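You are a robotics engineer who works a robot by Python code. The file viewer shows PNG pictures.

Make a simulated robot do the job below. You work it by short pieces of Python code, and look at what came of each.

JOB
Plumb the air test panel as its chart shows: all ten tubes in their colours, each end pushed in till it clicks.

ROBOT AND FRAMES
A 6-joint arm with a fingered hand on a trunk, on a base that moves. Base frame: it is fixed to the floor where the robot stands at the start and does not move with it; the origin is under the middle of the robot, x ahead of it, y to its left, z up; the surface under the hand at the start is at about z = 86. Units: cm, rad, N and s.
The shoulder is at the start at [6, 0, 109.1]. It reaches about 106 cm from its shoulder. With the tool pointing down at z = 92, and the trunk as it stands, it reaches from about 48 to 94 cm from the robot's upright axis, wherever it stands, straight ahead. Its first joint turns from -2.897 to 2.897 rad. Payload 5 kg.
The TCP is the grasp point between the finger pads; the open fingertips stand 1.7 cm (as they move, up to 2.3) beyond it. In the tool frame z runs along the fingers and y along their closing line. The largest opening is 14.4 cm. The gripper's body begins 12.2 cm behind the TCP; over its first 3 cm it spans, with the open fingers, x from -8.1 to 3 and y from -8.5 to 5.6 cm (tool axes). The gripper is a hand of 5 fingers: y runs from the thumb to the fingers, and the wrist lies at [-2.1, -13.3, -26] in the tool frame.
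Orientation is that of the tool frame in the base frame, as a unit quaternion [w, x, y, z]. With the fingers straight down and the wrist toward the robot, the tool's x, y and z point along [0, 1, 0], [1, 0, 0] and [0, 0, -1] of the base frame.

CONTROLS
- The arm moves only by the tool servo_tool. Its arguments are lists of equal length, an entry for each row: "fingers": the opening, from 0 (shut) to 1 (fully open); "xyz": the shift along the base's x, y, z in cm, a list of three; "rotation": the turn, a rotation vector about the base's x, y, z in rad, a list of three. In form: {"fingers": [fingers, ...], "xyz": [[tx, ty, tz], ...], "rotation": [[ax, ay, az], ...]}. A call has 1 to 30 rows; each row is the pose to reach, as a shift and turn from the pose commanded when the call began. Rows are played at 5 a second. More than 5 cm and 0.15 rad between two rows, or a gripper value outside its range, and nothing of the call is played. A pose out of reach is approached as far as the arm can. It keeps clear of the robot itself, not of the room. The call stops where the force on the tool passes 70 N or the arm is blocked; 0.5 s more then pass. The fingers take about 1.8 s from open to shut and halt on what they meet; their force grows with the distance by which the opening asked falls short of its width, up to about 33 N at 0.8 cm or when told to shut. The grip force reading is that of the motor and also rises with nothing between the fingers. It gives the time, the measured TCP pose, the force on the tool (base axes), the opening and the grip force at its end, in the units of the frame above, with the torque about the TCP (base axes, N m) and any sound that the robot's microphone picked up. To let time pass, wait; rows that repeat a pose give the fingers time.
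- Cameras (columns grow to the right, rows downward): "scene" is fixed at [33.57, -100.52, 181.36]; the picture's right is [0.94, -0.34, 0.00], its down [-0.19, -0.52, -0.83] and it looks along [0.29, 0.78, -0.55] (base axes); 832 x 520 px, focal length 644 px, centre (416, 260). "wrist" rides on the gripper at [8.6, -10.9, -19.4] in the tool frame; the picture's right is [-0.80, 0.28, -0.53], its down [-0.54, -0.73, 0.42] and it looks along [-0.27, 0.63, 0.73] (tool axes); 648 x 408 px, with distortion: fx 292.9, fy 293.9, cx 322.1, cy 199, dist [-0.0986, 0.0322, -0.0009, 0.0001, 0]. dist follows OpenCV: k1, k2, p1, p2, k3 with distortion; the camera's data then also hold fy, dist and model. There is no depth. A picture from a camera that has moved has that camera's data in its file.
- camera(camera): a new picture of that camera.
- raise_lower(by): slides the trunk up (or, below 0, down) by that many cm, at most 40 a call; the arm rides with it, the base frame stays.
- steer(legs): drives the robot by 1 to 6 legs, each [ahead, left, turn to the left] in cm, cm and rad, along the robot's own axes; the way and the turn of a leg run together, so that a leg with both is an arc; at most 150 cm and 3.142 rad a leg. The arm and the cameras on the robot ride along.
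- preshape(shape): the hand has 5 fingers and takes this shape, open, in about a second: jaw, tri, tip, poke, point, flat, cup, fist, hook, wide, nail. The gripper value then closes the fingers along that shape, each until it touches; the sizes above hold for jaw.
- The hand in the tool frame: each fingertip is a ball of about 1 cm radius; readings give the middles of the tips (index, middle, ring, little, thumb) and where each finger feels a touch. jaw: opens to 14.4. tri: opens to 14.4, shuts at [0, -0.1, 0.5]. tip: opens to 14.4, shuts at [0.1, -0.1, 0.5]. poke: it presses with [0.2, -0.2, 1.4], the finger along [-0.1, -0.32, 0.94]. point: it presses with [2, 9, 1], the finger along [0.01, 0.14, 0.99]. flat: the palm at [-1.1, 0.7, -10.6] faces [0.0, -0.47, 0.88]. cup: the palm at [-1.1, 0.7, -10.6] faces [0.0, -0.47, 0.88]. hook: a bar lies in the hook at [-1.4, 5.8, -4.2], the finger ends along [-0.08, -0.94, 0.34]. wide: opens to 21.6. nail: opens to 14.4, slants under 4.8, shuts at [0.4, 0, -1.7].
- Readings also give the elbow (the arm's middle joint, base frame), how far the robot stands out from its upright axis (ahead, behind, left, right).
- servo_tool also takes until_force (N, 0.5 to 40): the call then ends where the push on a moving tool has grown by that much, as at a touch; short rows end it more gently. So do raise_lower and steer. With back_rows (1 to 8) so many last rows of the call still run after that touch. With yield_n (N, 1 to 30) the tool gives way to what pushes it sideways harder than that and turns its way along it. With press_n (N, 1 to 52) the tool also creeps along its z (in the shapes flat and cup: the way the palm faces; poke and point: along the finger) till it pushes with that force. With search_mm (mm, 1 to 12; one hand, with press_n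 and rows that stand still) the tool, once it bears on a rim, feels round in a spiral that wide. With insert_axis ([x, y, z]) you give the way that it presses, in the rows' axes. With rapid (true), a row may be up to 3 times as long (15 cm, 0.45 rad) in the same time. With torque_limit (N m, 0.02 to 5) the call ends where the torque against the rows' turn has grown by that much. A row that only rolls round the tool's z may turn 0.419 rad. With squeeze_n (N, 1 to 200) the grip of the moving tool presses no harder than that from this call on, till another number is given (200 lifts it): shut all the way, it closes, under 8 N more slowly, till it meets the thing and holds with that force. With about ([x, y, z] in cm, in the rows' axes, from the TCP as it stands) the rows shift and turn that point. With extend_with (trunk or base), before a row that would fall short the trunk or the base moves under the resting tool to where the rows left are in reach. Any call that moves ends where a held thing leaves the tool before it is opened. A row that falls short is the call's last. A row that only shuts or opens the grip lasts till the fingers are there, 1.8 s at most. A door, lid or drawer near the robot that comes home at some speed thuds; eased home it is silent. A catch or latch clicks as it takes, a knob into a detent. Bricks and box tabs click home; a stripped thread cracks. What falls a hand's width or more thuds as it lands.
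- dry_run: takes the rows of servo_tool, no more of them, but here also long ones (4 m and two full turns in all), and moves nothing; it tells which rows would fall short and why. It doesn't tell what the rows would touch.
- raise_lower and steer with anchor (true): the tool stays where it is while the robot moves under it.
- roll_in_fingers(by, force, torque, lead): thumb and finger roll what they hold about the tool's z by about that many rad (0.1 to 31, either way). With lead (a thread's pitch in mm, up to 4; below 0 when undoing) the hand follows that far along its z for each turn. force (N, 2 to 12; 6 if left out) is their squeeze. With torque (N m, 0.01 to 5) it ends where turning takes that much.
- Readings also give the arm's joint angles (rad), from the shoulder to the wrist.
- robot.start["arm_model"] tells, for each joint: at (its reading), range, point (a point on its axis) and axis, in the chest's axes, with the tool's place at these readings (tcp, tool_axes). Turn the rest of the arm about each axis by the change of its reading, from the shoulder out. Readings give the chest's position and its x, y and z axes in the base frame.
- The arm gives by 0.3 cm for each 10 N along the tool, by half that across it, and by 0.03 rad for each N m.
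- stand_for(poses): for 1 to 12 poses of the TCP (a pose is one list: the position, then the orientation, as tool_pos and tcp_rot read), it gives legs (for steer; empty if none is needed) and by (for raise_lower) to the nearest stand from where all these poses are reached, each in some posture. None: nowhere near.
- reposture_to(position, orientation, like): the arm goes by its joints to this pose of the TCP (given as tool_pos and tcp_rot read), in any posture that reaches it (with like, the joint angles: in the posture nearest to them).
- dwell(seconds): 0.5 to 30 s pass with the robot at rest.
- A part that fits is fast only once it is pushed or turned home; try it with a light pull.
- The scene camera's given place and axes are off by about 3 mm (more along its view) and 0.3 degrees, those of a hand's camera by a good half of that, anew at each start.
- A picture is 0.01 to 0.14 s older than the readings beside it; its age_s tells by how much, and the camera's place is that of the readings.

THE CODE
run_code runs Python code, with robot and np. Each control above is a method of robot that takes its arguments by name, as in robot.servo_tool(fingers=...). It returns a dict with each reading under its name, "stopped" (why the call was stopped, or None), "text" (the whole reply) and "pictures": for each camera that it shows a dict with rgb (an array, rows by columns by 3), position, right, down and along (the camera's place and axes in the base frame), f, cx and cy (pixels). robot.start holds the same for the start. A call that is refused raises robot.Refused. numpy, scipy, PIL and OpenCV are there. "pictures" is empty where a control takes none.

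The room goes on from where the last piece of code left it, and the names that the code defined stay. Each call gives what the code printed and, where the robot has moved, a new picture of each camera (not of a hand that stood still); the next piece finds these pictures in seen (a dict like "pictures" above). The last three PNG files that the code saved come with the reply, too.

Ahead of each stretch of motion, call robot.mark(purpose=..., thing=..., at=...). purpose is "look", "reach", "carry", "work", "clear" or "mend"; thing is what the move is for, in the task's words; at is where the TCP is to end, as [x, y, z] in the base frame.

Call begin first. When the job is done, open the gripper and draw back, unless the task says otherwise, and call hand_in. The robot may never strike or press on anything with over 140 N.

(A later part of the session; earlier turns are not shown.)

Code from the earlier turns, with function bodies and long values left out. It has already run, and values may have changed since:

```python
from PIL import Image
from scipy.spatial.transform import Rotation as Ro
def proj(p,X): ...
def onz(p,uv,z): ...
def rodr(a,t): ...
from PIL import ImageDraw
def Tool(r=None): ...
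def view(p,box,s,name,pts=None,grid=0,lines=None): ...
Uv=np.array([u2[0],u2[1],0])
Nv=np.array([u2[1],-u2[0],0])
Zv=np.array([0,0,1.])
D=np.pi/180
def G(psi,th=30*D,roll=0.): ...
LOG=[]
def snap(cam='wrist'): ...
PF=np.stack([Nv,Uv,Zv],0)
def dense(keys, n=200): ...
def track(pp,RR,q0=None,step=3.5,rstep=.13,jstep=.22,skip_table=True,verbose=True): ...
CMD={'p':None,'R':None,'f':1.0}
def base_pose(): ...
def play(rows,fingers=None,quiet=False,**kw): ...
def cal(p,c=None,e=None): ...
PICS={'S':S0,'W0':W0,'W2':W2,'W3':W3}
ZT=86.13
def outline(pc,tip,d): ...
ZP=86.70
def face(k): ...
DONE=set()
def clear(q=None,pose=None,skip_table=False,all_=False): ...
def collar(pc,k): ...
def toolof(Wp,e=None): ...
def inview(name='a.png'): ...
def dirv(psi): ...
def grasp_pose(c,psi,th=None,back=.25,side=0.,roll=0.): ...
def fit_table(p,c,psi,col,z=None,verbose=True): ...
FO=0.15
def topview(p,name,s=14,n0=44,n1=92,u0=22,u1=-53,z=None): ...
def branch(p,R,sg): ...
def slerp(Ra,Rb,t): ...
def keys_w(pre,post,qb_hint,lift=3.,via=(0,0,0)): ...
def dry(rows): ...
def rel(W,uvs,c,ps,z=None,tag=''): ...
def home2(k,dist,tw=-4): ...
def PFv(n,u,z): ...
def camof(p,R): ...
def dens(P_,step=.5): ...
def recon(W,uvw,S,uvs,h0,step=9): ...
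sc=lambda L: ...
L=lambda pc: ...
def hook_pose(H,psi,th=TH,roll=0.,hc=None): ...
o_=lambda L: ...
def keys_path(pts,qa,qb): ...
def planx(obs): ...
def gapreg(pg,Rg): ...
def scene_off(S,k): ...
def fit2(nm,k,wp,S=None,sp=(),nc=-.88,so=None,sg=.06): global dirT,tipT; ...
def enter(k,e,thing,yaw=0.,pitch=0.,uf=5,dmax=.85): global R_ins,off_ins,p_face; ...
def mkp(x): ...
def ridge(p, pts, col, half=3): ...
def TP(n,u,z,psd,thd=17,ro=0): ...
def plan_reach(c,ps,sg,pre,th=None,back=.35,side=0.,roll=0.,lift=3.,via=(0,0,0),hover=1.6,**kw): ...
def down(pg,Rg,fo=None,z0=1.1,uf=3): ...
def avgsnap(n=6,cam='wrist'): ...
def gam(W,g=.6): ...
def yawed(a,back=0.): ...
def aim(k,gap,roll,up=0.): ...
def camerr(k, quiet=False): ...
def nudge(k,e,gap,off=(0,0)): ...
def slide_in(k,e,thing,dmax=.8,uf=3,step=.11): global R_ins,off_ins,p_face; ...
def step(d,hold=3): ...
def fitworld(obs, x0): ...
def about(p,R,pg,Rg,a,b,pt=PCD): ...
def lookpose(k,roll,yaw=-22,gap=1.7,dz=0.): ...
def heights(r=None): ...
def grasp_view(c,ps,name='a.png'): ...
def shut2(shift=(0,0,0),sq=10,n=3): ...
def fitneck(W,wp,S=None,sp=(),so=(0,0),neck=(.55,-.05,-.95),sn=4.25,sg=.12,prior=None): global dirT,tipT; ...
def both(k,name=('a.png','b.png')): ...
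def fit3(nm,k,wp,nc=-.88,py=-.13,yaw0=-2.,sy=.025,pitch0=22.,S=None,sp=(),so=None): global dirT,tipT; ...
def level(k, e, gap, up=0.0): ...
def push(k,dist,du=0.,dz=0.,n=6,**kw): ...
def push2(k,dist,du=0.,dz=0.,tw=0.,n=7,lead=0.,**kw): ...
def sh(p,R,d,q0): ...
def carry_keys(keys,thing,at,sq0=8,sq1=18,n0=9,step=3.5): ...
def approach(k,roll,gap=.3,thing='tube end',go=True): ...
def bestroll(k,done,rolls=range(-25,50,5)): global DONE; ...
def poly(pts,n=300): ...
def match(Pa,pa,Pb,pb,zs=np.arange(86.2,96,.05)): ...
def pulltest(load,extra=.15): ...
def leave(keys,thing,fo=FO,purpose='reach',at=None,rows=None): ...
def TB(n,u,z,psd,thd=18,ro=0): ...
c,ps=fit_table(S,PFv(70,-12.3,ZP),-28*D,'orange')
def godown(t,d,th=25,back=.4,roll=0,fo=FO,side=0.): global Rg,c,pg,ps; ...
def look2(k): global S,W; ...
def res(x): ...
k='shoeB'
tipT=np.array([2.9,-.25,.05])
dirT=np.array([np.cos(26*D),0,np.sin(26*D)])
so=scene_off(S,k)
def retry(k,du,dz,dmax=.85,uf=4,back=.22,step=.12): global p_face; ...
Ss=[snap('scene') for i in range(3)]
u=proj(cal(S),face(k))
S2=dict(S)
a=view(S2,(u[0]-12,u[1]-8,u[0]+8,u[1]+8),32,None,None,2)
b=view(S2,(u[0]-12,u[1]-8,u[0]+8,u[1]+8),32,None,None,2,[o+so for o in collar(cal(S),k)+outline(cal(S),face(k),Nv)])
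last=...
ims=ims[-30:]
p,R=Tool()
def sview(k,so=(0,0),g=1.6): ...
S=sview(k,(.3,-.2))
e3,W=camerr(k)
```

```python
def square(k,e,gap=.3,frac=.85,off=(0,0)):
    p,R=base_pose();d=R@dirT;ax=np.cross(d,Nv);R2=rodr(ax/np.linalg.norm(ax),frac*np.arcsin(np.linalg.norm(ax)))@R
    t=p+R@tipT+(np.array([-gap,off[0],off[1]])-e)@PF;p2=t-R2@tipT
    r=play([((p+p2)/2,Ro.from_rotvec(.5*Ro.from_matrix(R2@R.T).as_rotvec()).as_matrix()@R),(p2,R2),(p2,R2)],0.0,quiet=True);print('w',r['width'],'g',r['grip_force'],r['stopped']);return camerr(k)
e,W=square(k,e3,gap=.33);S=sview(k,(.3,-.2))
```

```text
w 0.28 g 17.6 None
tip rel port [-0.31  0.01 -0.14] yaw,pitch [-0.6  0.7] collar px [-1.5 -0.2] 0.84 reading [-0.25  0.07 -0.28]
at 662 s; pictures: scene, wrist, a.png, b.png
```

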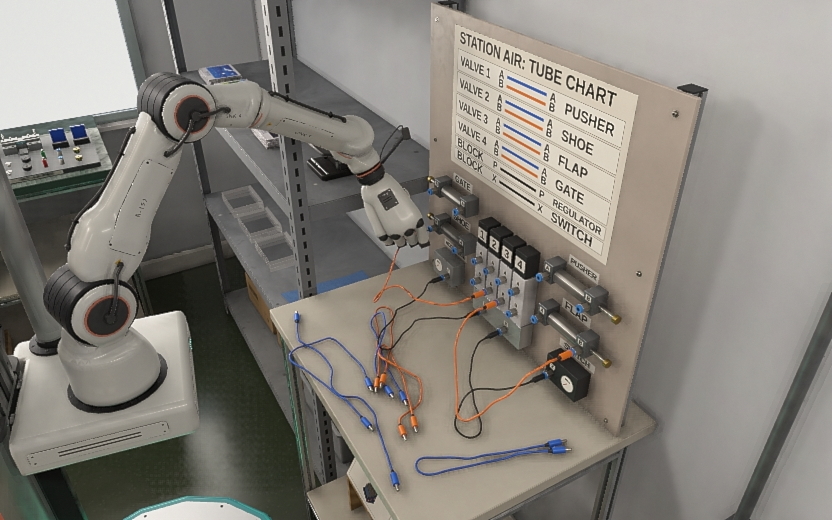

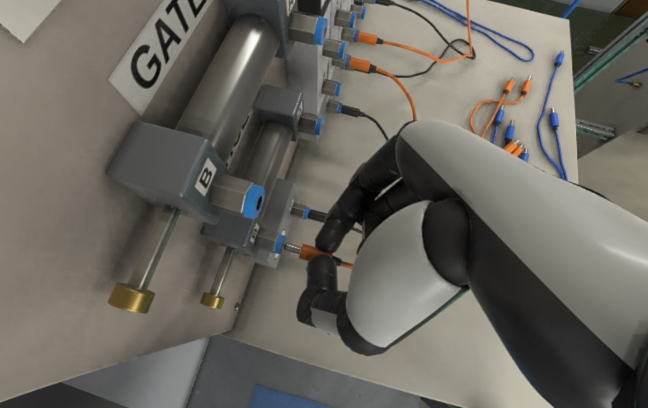

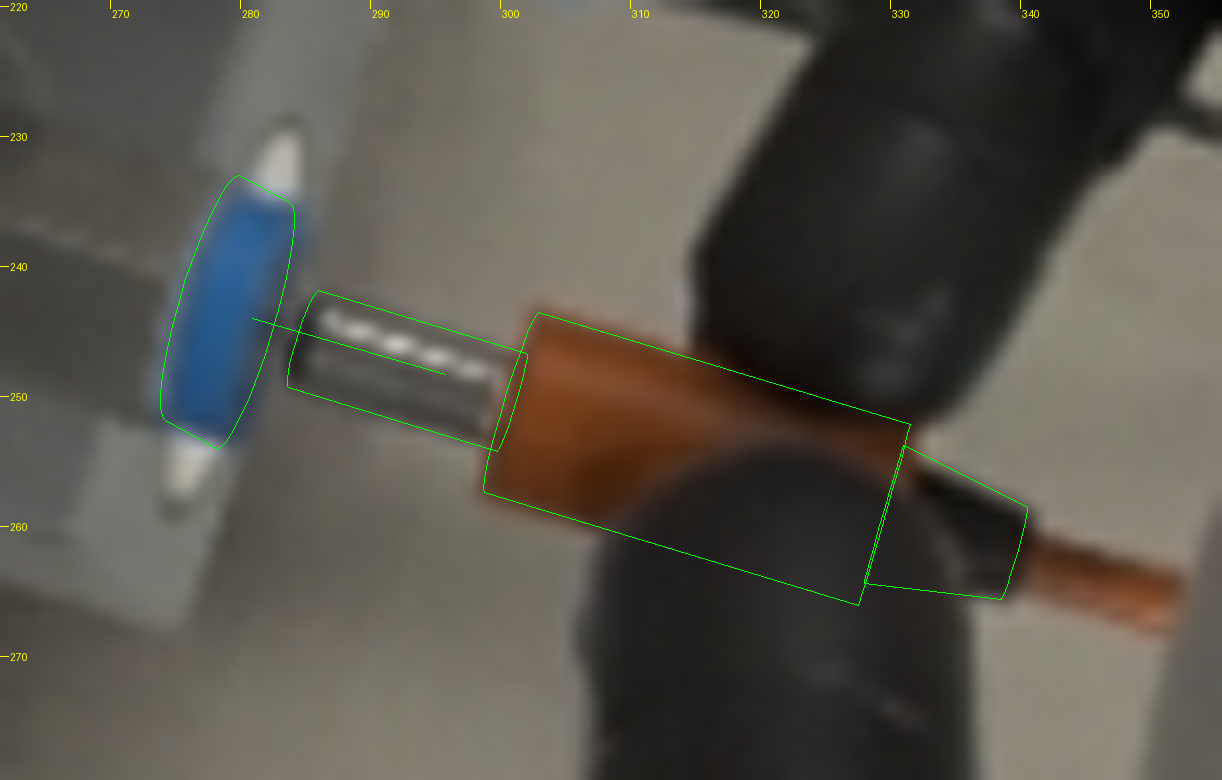

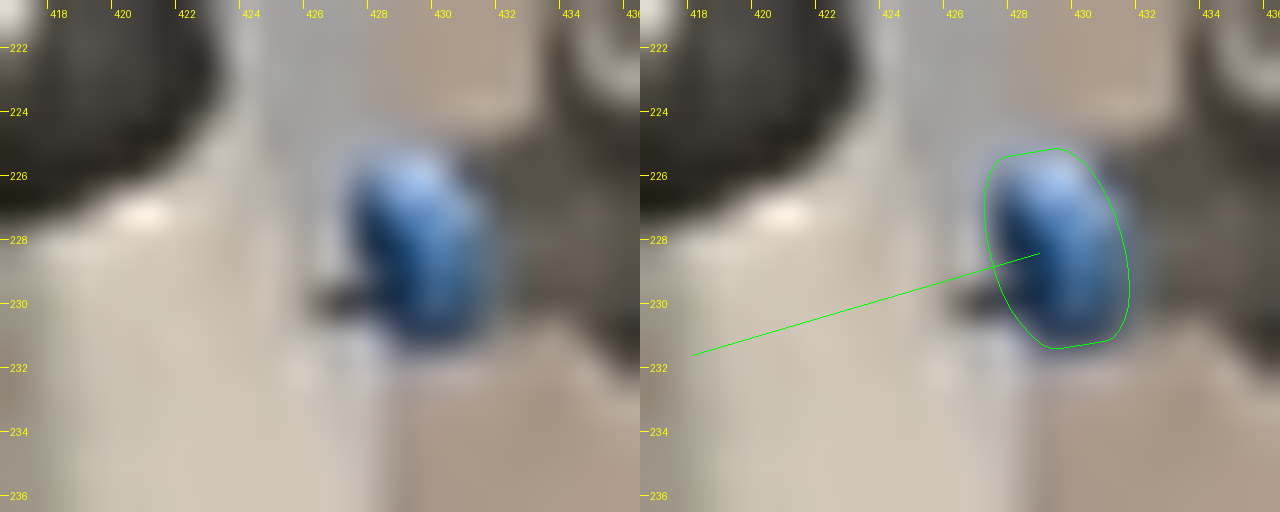

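```python
r,dep=slide_in(k,np.array([-.28,0.01,-.07]),'orange tube end into SHOE B',dmax=.85,uf=4,step=.13)
e3,W=camerr(k);print(r['fingertips'])
```

```text
depth [ 0.42 -0.1   0.06] F [ 2.9  1.1 -0.7] w 0.26 g 18.1 stop stopped in row 7:  of 8 heard None [[0.3, 0.33, -1.15], None, None, None, [0.42, -0.73, -1.1]]
tip rel port [ 0.39 -0.01 -0.04] yaw,pitch [-0.6  0.8] collar px [0.  0.1] 0.82 reading [ 0.45 -0.03 -0.15]
[[0.45, 1.03, -1.43], [-1.2, -0.31, -8.51], [-3.5, -0.65, -9.34], [-5.2, -0.79, -9.97], [0.26, -1.36, -1.76]]
at 664 s; pictures: scene, wrist, a.png
```

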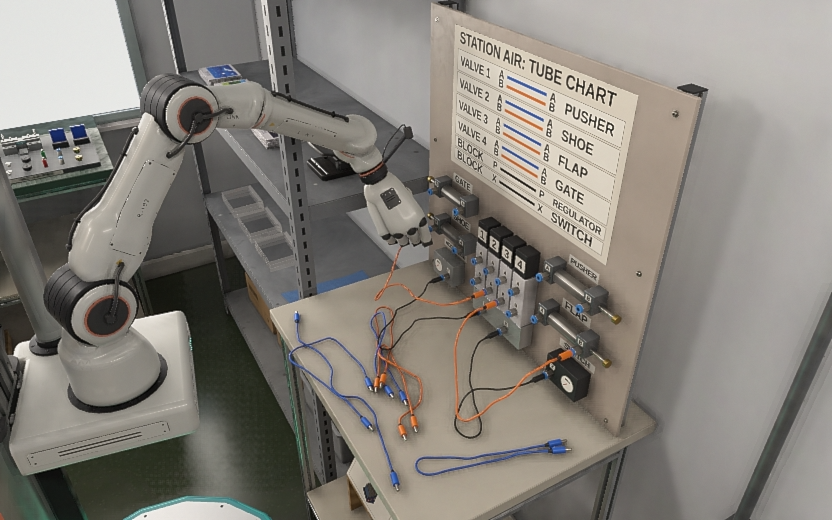

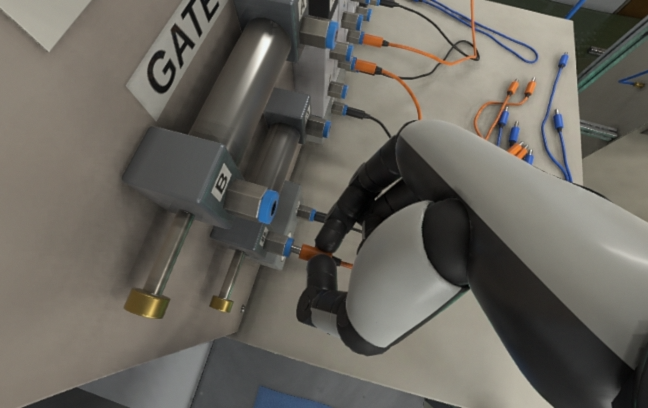

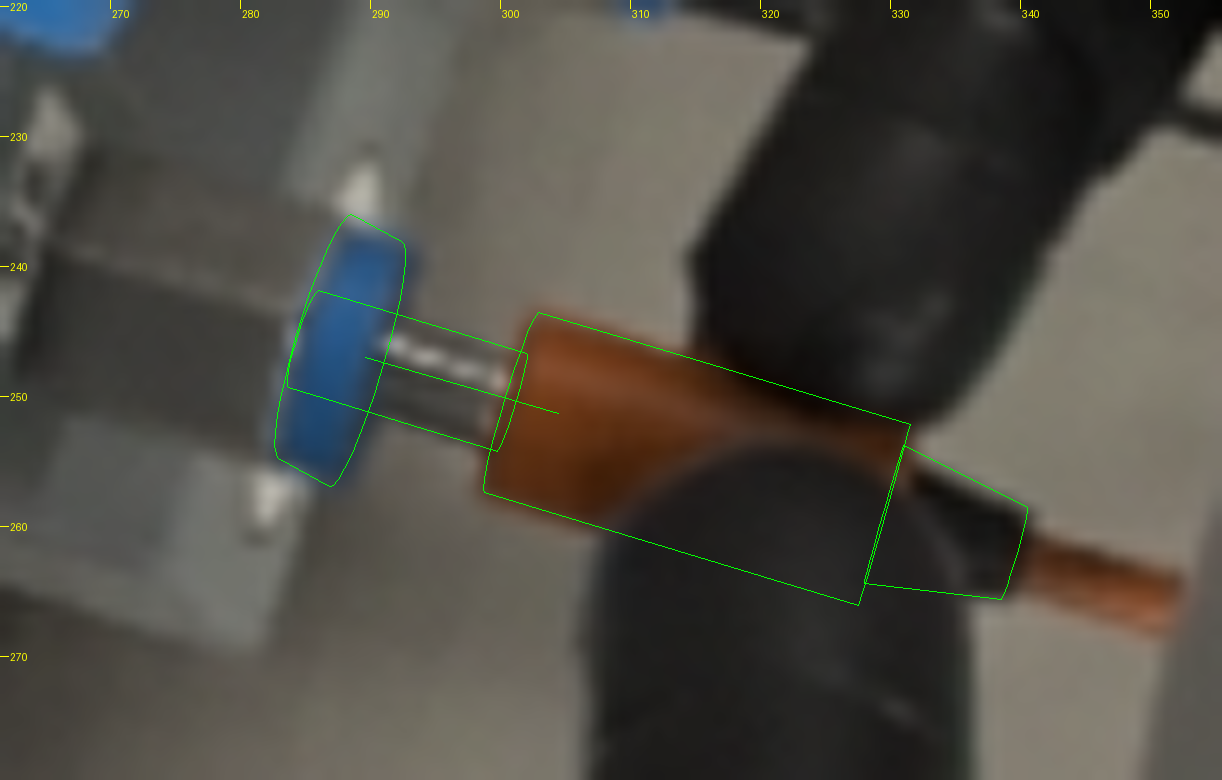

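```python
r,F=push(k,1.05,du=.08,dz=.05);e3,W=camerr(k);print(r['fingertips'])
```

```text
t=665.9 pos=[80.15, 23.9, 101.46] F=[-12.5, -3.3, 0.6] T=[0.05, -0.12, -0.07] w=0.27 g=18.1 q=[-0.464, 0.593, 0.0, 1.482, -0.86, 1.052, 2.183] stop=None | touch: [[0.27, 0.41, -1.06], -, -, -, [0.19, -0.7, -1.14]] | joints allow a turn about the tool's z of: [2.269, -1.222]
hand depth [0.82 0.14 0.32] F [-12.9  -1.2   0.6] HEARD None
tip rel port [ 0.83  0.02 -0.  ] yaw,pitch [-0.8  0.7] collar px [-0.4 -0.4] 0.87 reading [0.84 0.19 0.1 ]
[[0.49, 1.02, -1.52], [-1.2, -0.31, -8.51], [-3.5, -0.65, -9.34], [-5.2, -0.79, -9.97], [0.22, -1.33, -1.78]]
at 666 s; pictures: scene, wrist, a.png
```

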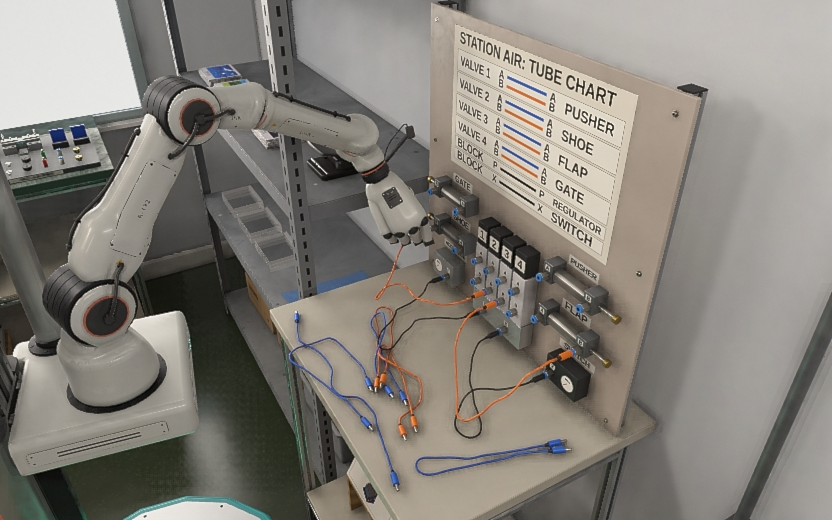

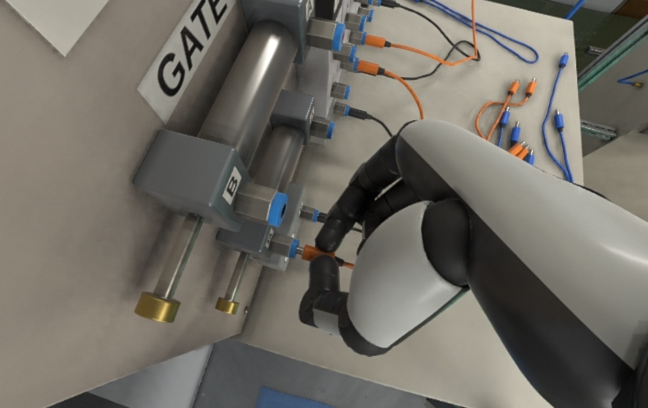

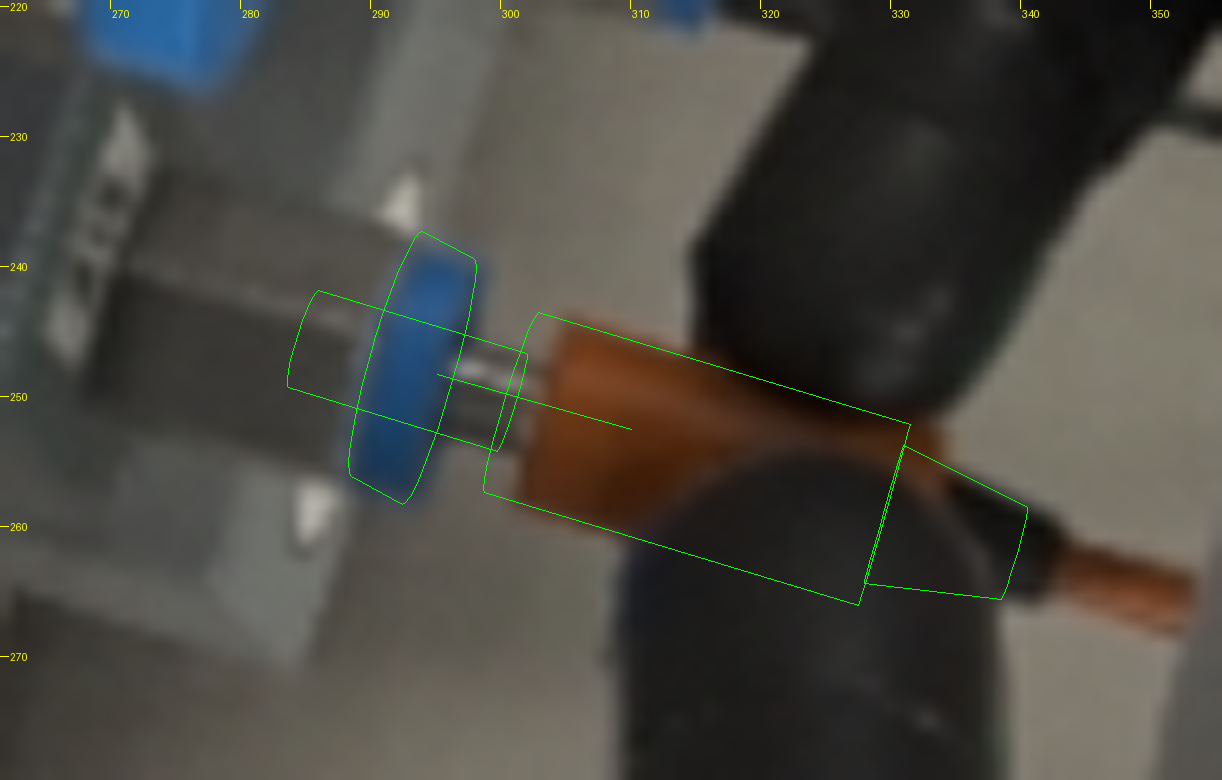

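```python
r,F=push2(k,1.2,du=.0,dz=.03,tw=-3,lead=.33,squeeze_n=200);e3,W=camerr(k);print(r['fingertips'])
```

```text
t=667.6 pos=[80.88, 23.87, 101.39] F=[-23.1, -4.4, 2.7] T=[0.06, -0.21, -0.07] w=0.28 g=33.4 q=[-0.466, 0.639, 0.0, 1.401, -0.862, 1.133, 2.169] stop=None | touch: [[0.27, 0.35, -0.91], -, -, -, [0.22, -0.57, -1.04]] | joints allow a turn about the tool's z of: [2.094, -1.222] | heard: snap
hand depth [ 1.53 -0.01  0.25] F [-23.5  -0.5   2.7] HEARD snap
tip rel port [ 1.65 -0.15 -0.01] yaw,pitch [-3.8 -0.3] collar px [ 2.5 -0.4] 0.96 reading [ 1.56 -0.09 -0.02]
[[0.49, 1.02, -1.52], [-1.22, -0.3, -8.32], [-3.5, -0.65, -9.34], [-5.2, -0.79, -9.97], [-0.12, -1.35, -1.8]]
at 668 s; pictures: scene, wrist, a.png
```

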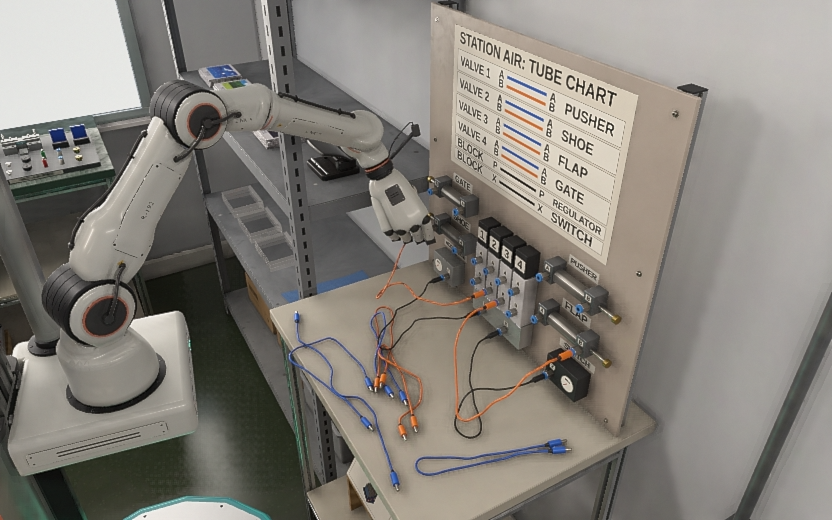

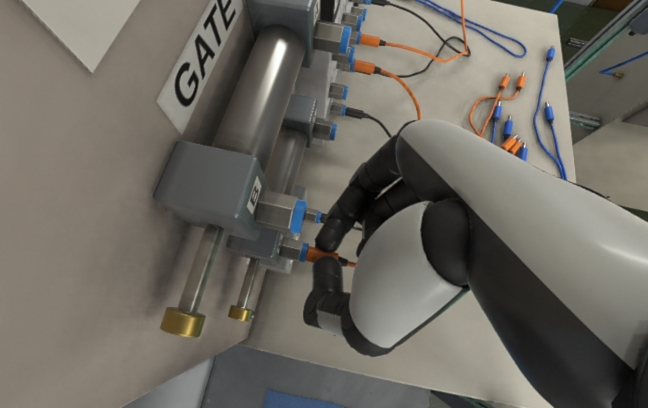

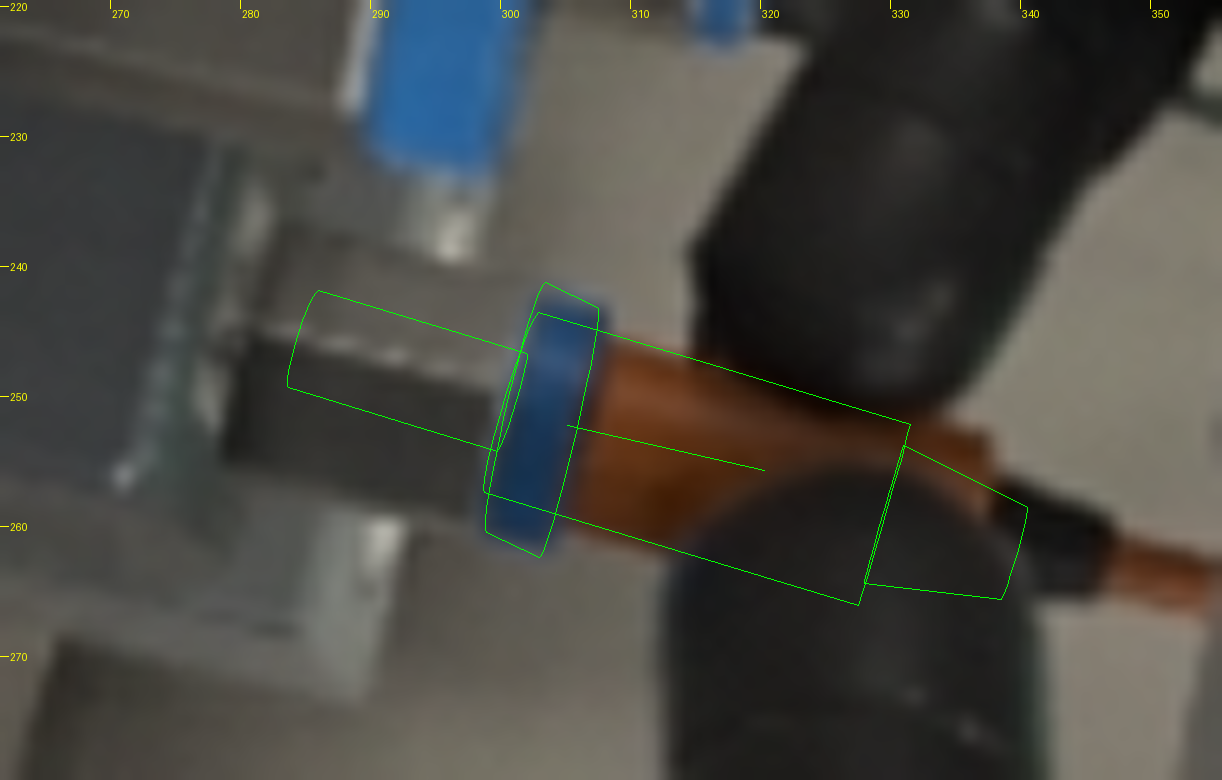

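```python
DONE.add(k);F=pulltest(23.5)
S=snap('scene');topview(S,'b.png');view(S,(345,290,445,450),7,'a.png',None,10);W=snap();view(W,(430,30,590,200),6,'c.png',None,10)
```

```text
t=668.9 pos=[80.75, 23.89, 101.42] F=[2.0, -1.1, -0.2] T=[-0.02, 0.05, -0.01] w=0.17 g=28.2 q=[-0.469, 0.62, 0.0, 1.429, -0.864, 1.119, 2.178] stop=None | touch: [[0.5, 0.43, -1.07], -, -, -, [0.16, -0.61, -1.13]] | joints allow a turn about the tool's z of: [2.094, -1.222]
pull F [ 1.8 -1.4 -0.2] None
at 669 s; pictures: scene, wrist, b.png, a.png, c.png
```

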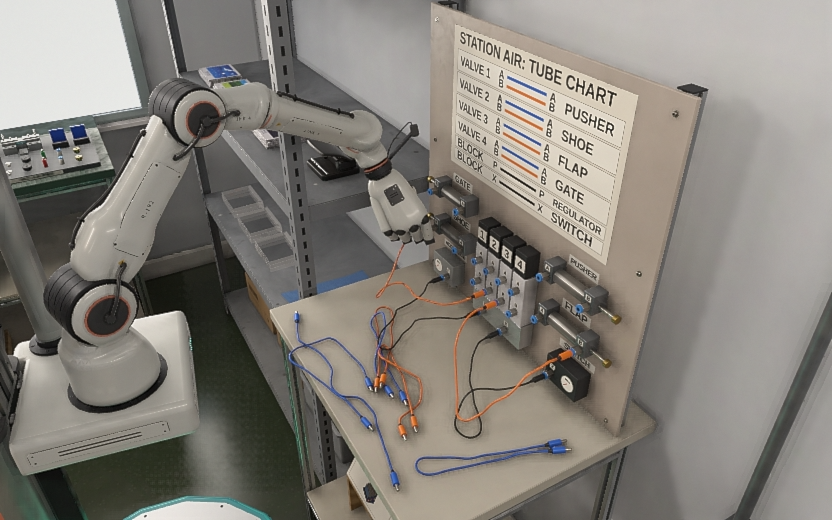

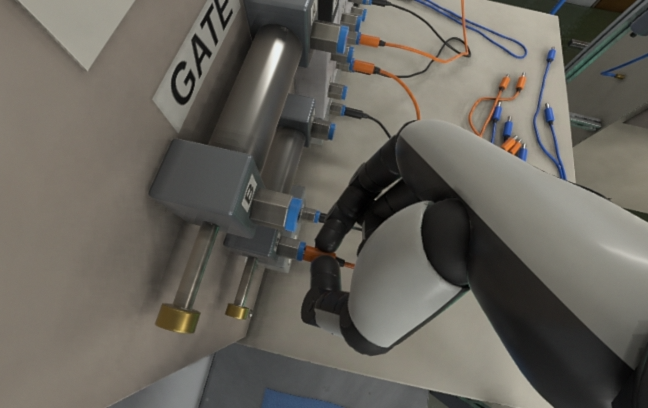

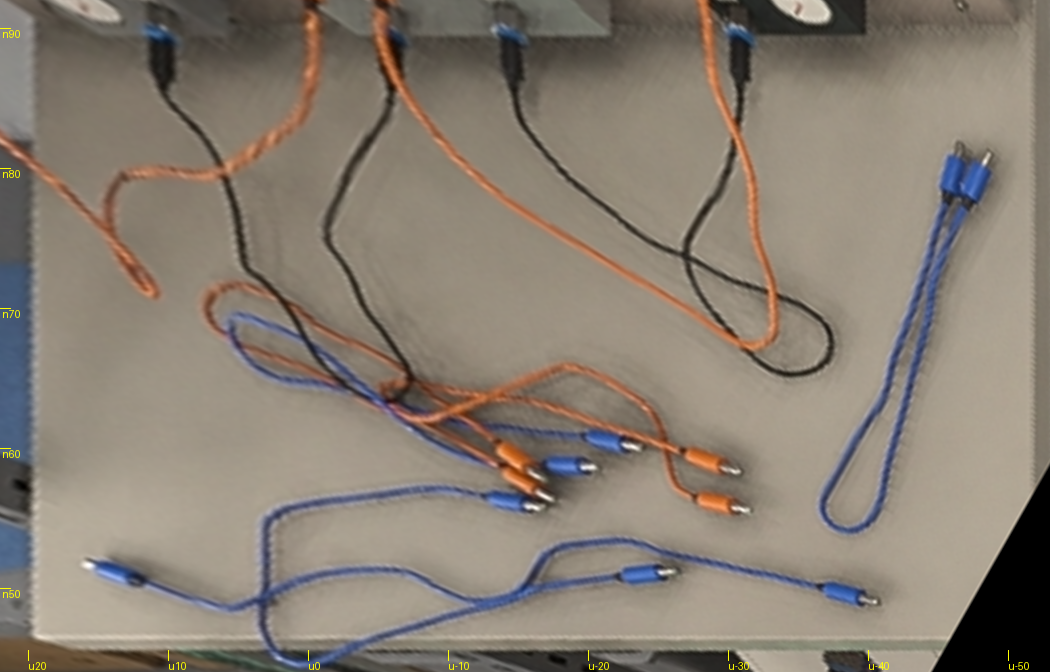

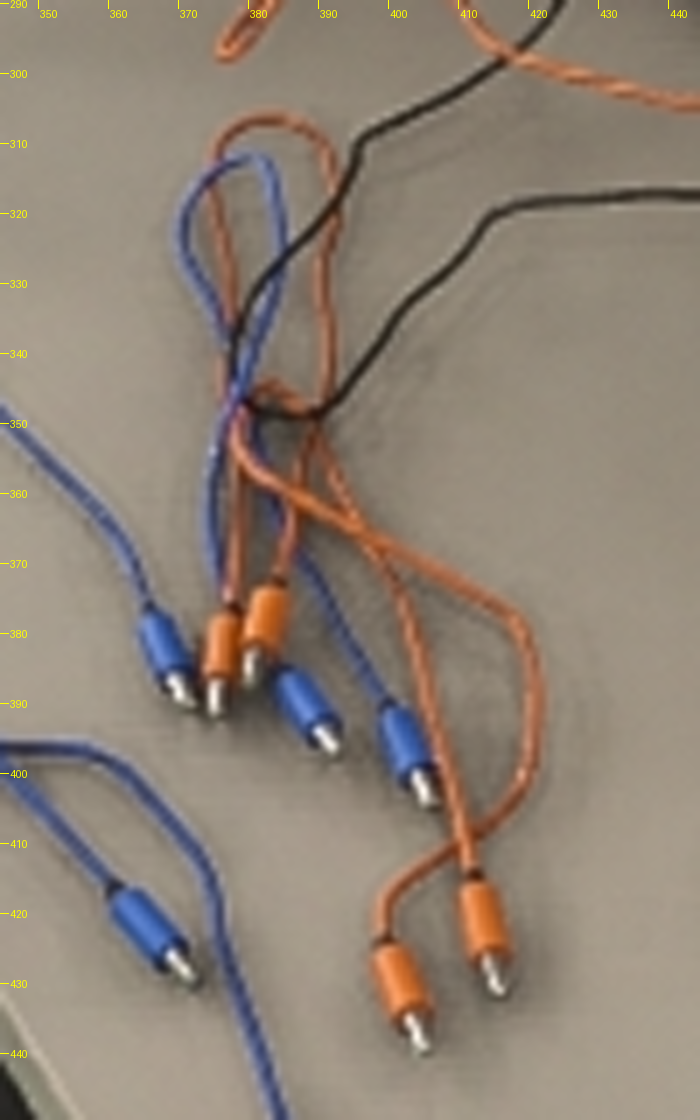

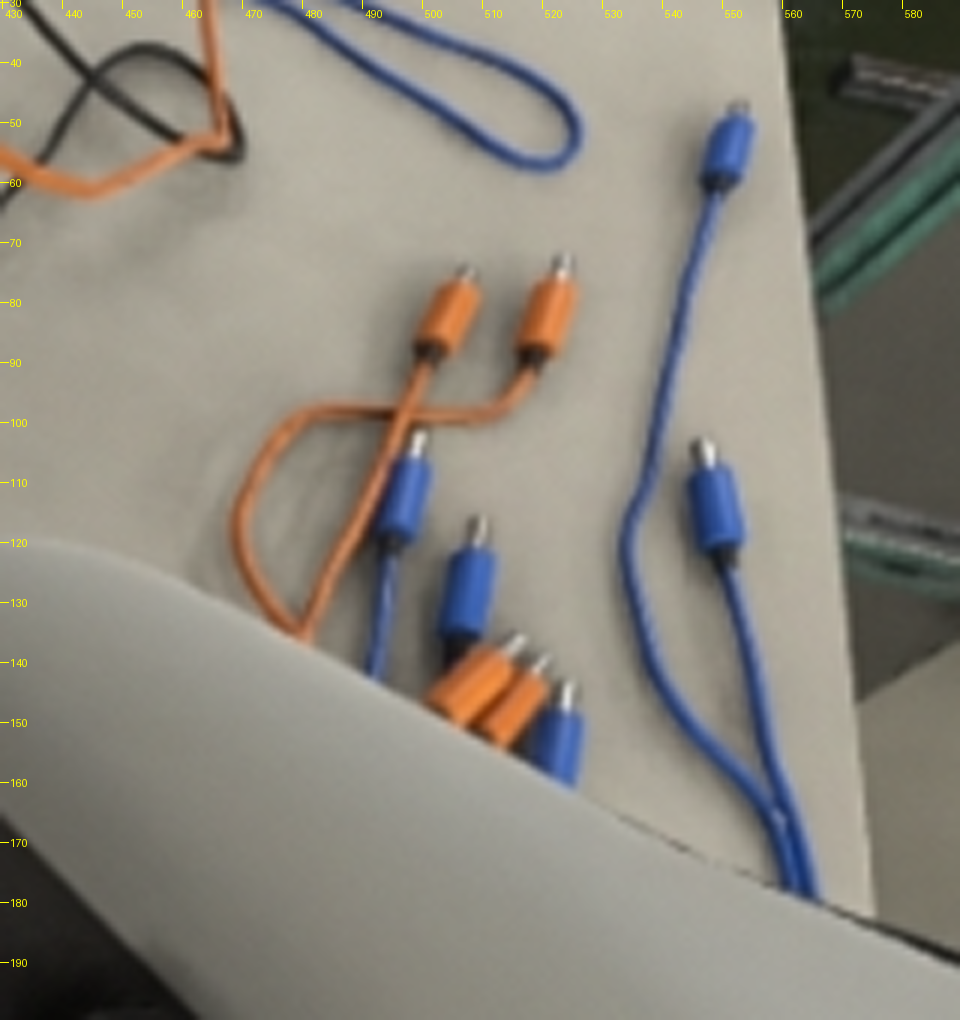

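```python
cs,pss=fit_table(S,PFv(59.3,-28.4,ZP),-97*D,'orange');cl,psl=fit_table(S,PFv(56,-29,ZP),-90*D,'orange')
print('gap',(cl-cs)@np.cross(Zv,dirv(pss)),(cl-cs)@dirv(pss))
pg,Rg=grasp_pose(cs,pss,25*D,back=.4)
keys=[TP(72,2,107,-8,25,14),TP(63,-14,102,-50,25,6),(pg+[0,0,7]+2.0*Uv-.8*Nv,G(-88*D,25*D,0)),(pg+[0,0,3.4],Rg),(pg+[0,0,2],Rg)]
p,R=Tool();ks=[(p,R),(p-1.3*R[:,2]-.4*Nv,R),(p-2.8*R[:,2]-2.5*Nv,R)]+keys
rows,info=track(*dense(ks))
for ro_ in (-20,-15,-10,-5,0):
    q=branch(*aim('1B',-1.7,ro_),1);print(ro_,q.round(2),clear(q,skip_table=True,all_=True)[:4])
```

```text
plug [ 62.94 -18.43  86.7 ] nuz [ 59.05 -28.55  86.7 ] psi -101.8 corr 0.856
plug [ 60.08 -19.61  86.7 ] nuz [ 56.03 -29.24  86.7 ] psi -91.1 corr 0.885
gap -2.5600200147052683 1.7361545021924323
{'ok': True, 'n': 21, 'lim': 0.2, 'minj6': 1.11, 'clear': (1.3, 'shoeB:idx'), 'qend': array([ 0.12,  1.  ,  0.  ,  1.22, -0.95,  2.  ,  2.8 ])}
-20 [-0.39  0.78  0.    1.54 -1.68  1.34  2.34] [(0.7, 'gateB:cam'), (1.5, '2B:idx'), (1.7, 'shoeA:thb3'), (2.0, 'parts:cam')]
-15 [-0.36  0.74  0.    1.55 -1.59  1.25  2.34] [(1.3, '2B:idx2'), (1.8, 'shoeA:thb3'), (2.0, 'parts:cam'), (2.2, '2A:idx2')]
-10 [-0.34  0.71  0.    1.56 -1.49  1.17  2.33] [(1.0, '2B:idx2'), (2.0, 'shoeA:thb3'), (2.1, 'parts:cam'), (2.2, '2A:kn1')]
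-5 [-0.31  0.68  0.    1.57 -1.39  1.09  2.31] [(0.6, '2B:idx2'), (2.1, '2A:kn1'), (2.3, 'shoeA:thb3'), (2.5, 'parts:cam')]
0 [-0.28  0.65  0.    1.58 -1.29  1.01  2.28] [(0.2, '2B:idx2'), (2.1, '2A:kn1'), (2.6, 'parts:idx'), (2.7, 'shoeA:thb3')]
at 669 s; pictures: none, as the robot has not moved
```

```python
r=leave(None,'orange tube end for valve 1 B',FO,at=pg,rows=rows)
S=snap('scene');W=snap();view(W,(240,190,380,310),8,'a.png',None,10,outline(cal(W),cs+2.45*dirv(pss),dirv(pss)))
u=proj(cal(S),cs);view(S,(u[0]-25,u[1]-20,u[0]+25,u[1]+22),20,'b.png',None,5,outline(cal(S),cs+2.45*dirv(pss),dirv(pss)))
```

```text
t=676.5 pos=[62.63, -18.27, 87.59] F=[-0.1, 0.1, -0.1] T=[0.01, -0.03, 0.03] w=2.16 g=0.1 q=[0.122, 0.995, 0.0, 1.225, -0.951, 2.0, 2.805] stop=None | joints allow a turn about the tool's z of: [0.175, -3.491]
at 677 s; pictures: scene, wrist, a.png, b.png
```

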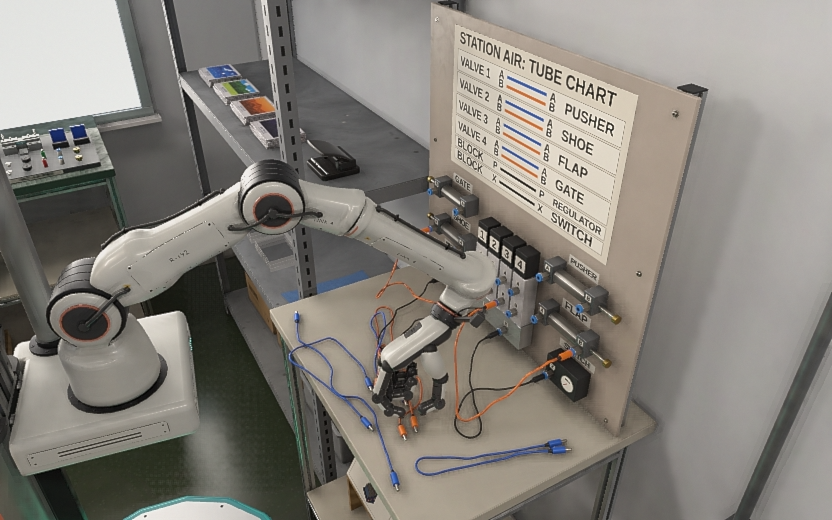

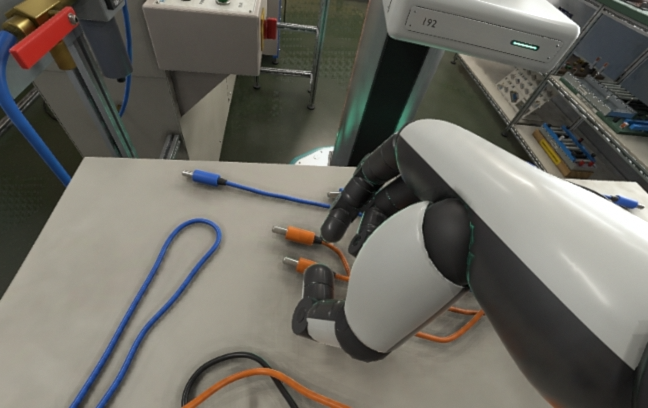

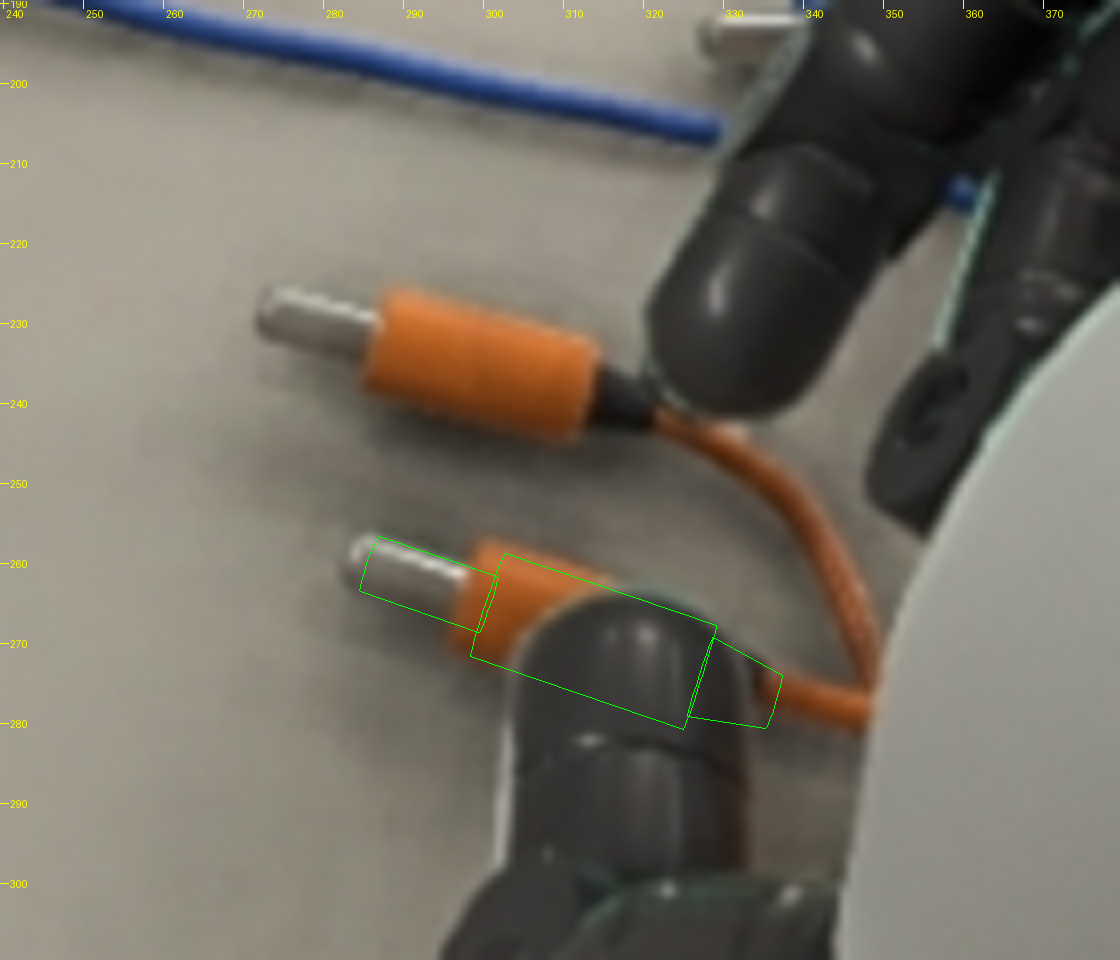

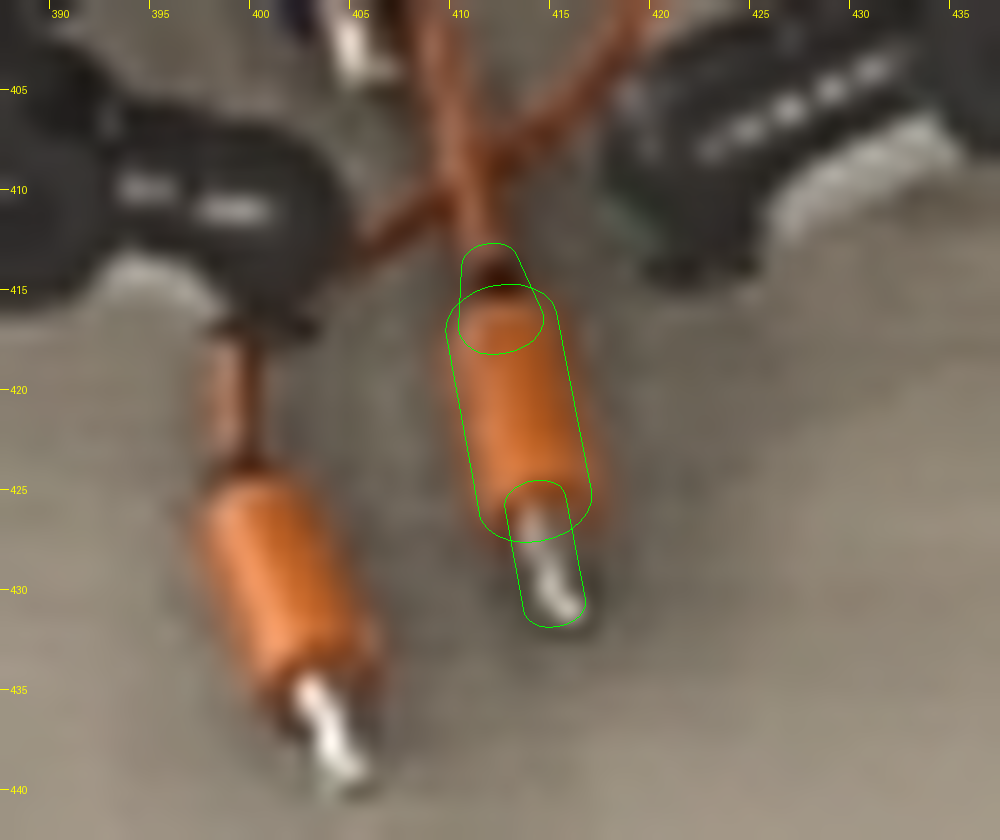

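```python
Wc=cal(W);Sc=cal(S)
t,d=fitworld([(Wc,0,(283.2,259.3),.5),(Wc,1.3,(297.6,264),.5),(Wc,4.4,(335,275.5),.7),(Sc,0,(415.5,430.6),.5),(Sc,4.4,(412.3,414),.6)],[*(cs+2.45*dirv(pss)),pss,0])
for uv,z in [((313,238),ZP),((321.5,241.5),ZP),((330,245),ZP-.1),((338,251),ZT+.3),((345,262),ZT+.22)]: X=onz(Wc,uv,z)-(t-2.45*d);print(uv,'along %.2f left %.2f'%(X@d,X@np.cross(Zv,d)))
W=godown(t,d,th=25,back=.4,fo=.12,side=.12)
```

```text
tip [ 58.18 -31.06  86.9 ] centre [ 59.01 -28.76  86.9 ] psi,pitch down [-100.5   -0. ] res [-0.2 -0.2  1.1  0.  -1.  -0.   0.9  0.5 -0.2 -0.4]
(313, 238) along 0.68 left -2.90
(321.5, 241.5) along -0.12 left -2.81
(330, 245) along -0.93 left -2.79
(338, 251) along -1.76 left -2.55
(345, 262) along -2.59 left -1.77
cmd-cam [ 0.24  0.1  -0.04]
t=678.9 pos=[62.68, -18.42, 85.57] F=[0.6, 0.6, 1.9] T=[0.04, 0.04, -0.02] w=1.66 g=0.1 q=[0.119, 1.031, 0.0, 1.211, -0.944, 1.963, 2.815] stop=stopped in row 8: the force on the tool changed by as much as was asked; the commanded pose now lies on the row's line, as far along as the tool got | touch: [[0.47, 2.81, -0.76], -, -, -, -] | joints allow a turn about the tool's z of: [0.175, -3.665] | stopped in row 8: the force on the tool changed by as much as was asked; the commanded pose now lies on the row's line, as far along as the tool got
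ball heights [1.13, 1.14]
centre in tool [ 0.83 -0.27 -0.93] dir [ 0.91 -0.    0.42] back 0.50 [[0.4, 1.93, -1.64], [-1.14, -0.41, -6.72], [-3.52, -0.98, -7.91], [-5.25, -1.08, -8.79], [0.29, -1.93, -1.71]]
at 679 s; pictures: scene, wrist, a.png
```

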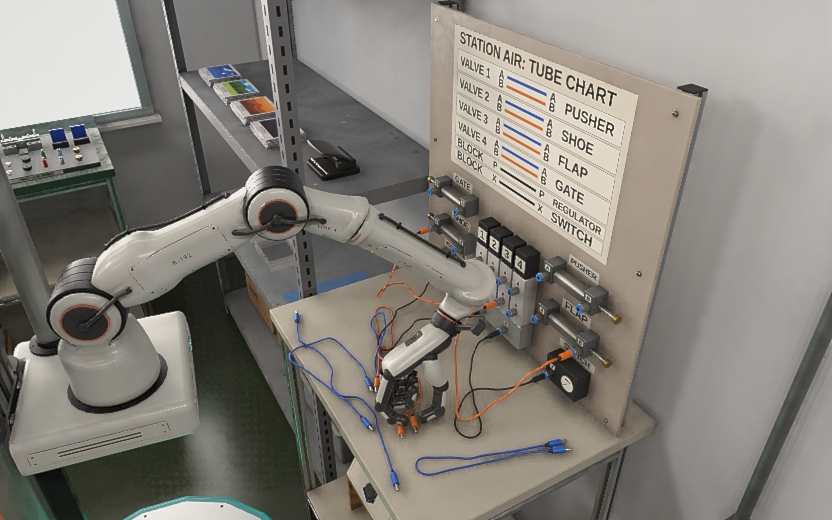

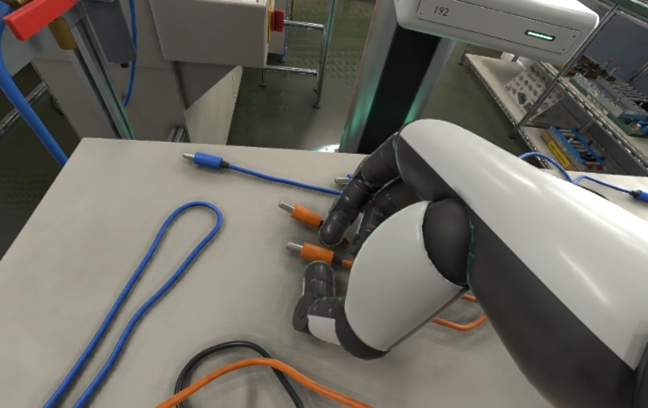

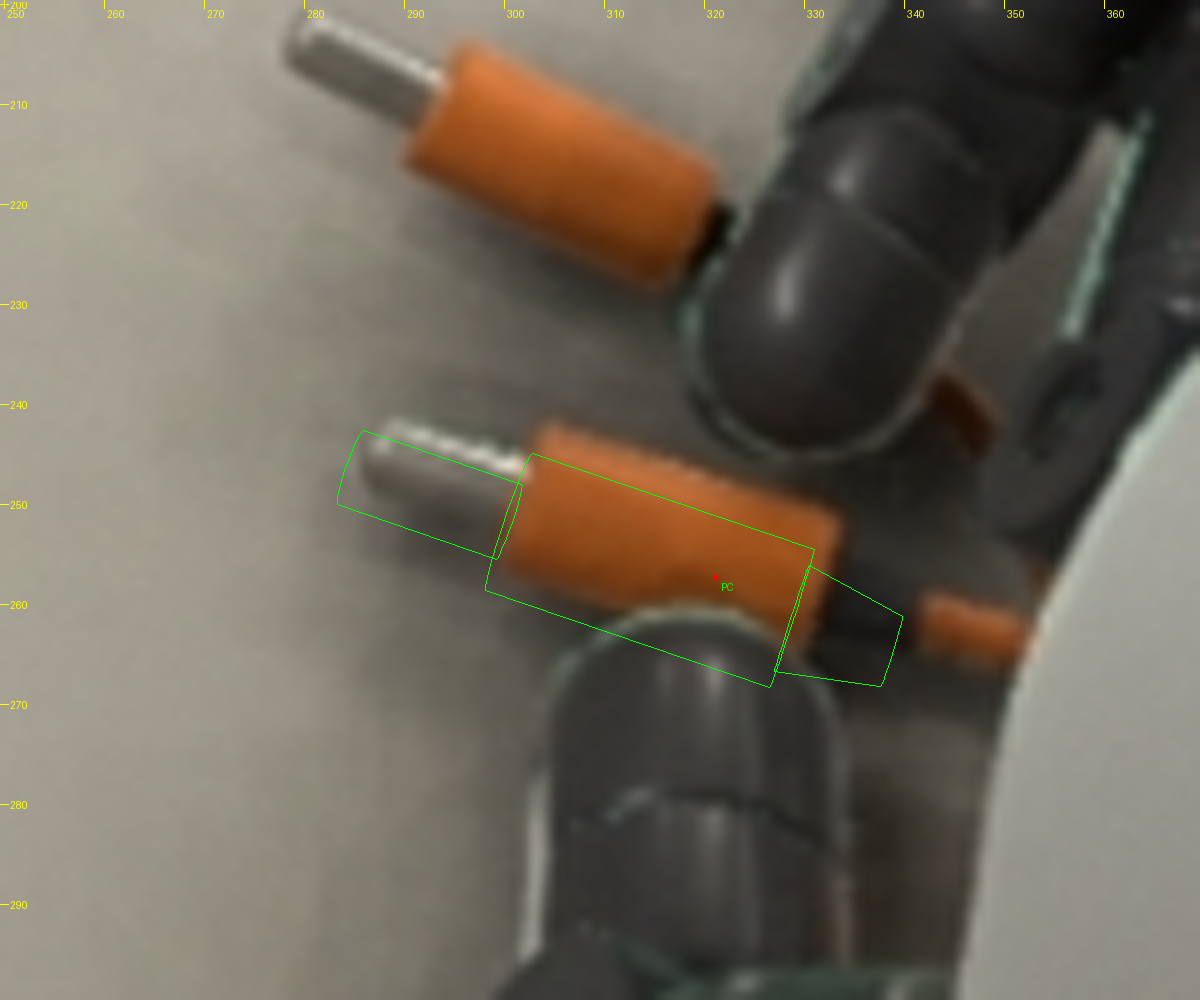

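```python
r=shut2(shift=-.03*dirv(ps),sq=6,n=2);tipT=np.array([2.93,-.17,.05]);dirT=np.array([np.cos(24*D),0,np.sin(24*D)]);W=inview('a.png')
k='1B';ro=-12;p,R=Tool()
lp=lookpose(k,ro,yaw=-27,gap=3.8)
keys=[(p,R),(p+[0,0,1.2],R),(p+[0,0,2.8],R),TP(60,-29,95,-85,22),TP(64,-23,101,-55,22),TP(72,-14,102,-28,22,-6),lp]
rows,info=track(*dense(keys))
```

```text
t=680.7 pos=[62.72, -18.45, 85.61] F=[0.4, -0.9, 3.1] T=[0.04, 0.0, 0.05] w=0.47 g=4.4 q=[0.119, 1.033, 0.0, 1.211, -0.944, 1.962, 2.817] stop=None | touch: [[0.27, 0.52, -1.27], -, -, -, [0.08, -0.6, -1.46]] | joints allow a turn about the tool's z of: [0.175, -3.665]
[[0.47, 1.13, -1.66], [-1.24, -0.44, -7.82], [-3.54, -0.94, -8.92], [-5.13, -0.85, -9.69], [0.36, -1.5, -1.75]]
{'ok': True, 'n': 16, 'lim': 0.18, 'minj6': 1.7, 'clear': (-0.3, 'parts:cam'), 'qend': array([-0.41,  0.86,  0.  ,  1.3 , -1.43,  1.74,  2.19])}
at 681 s; pictures: scene, wrist, a.png
```

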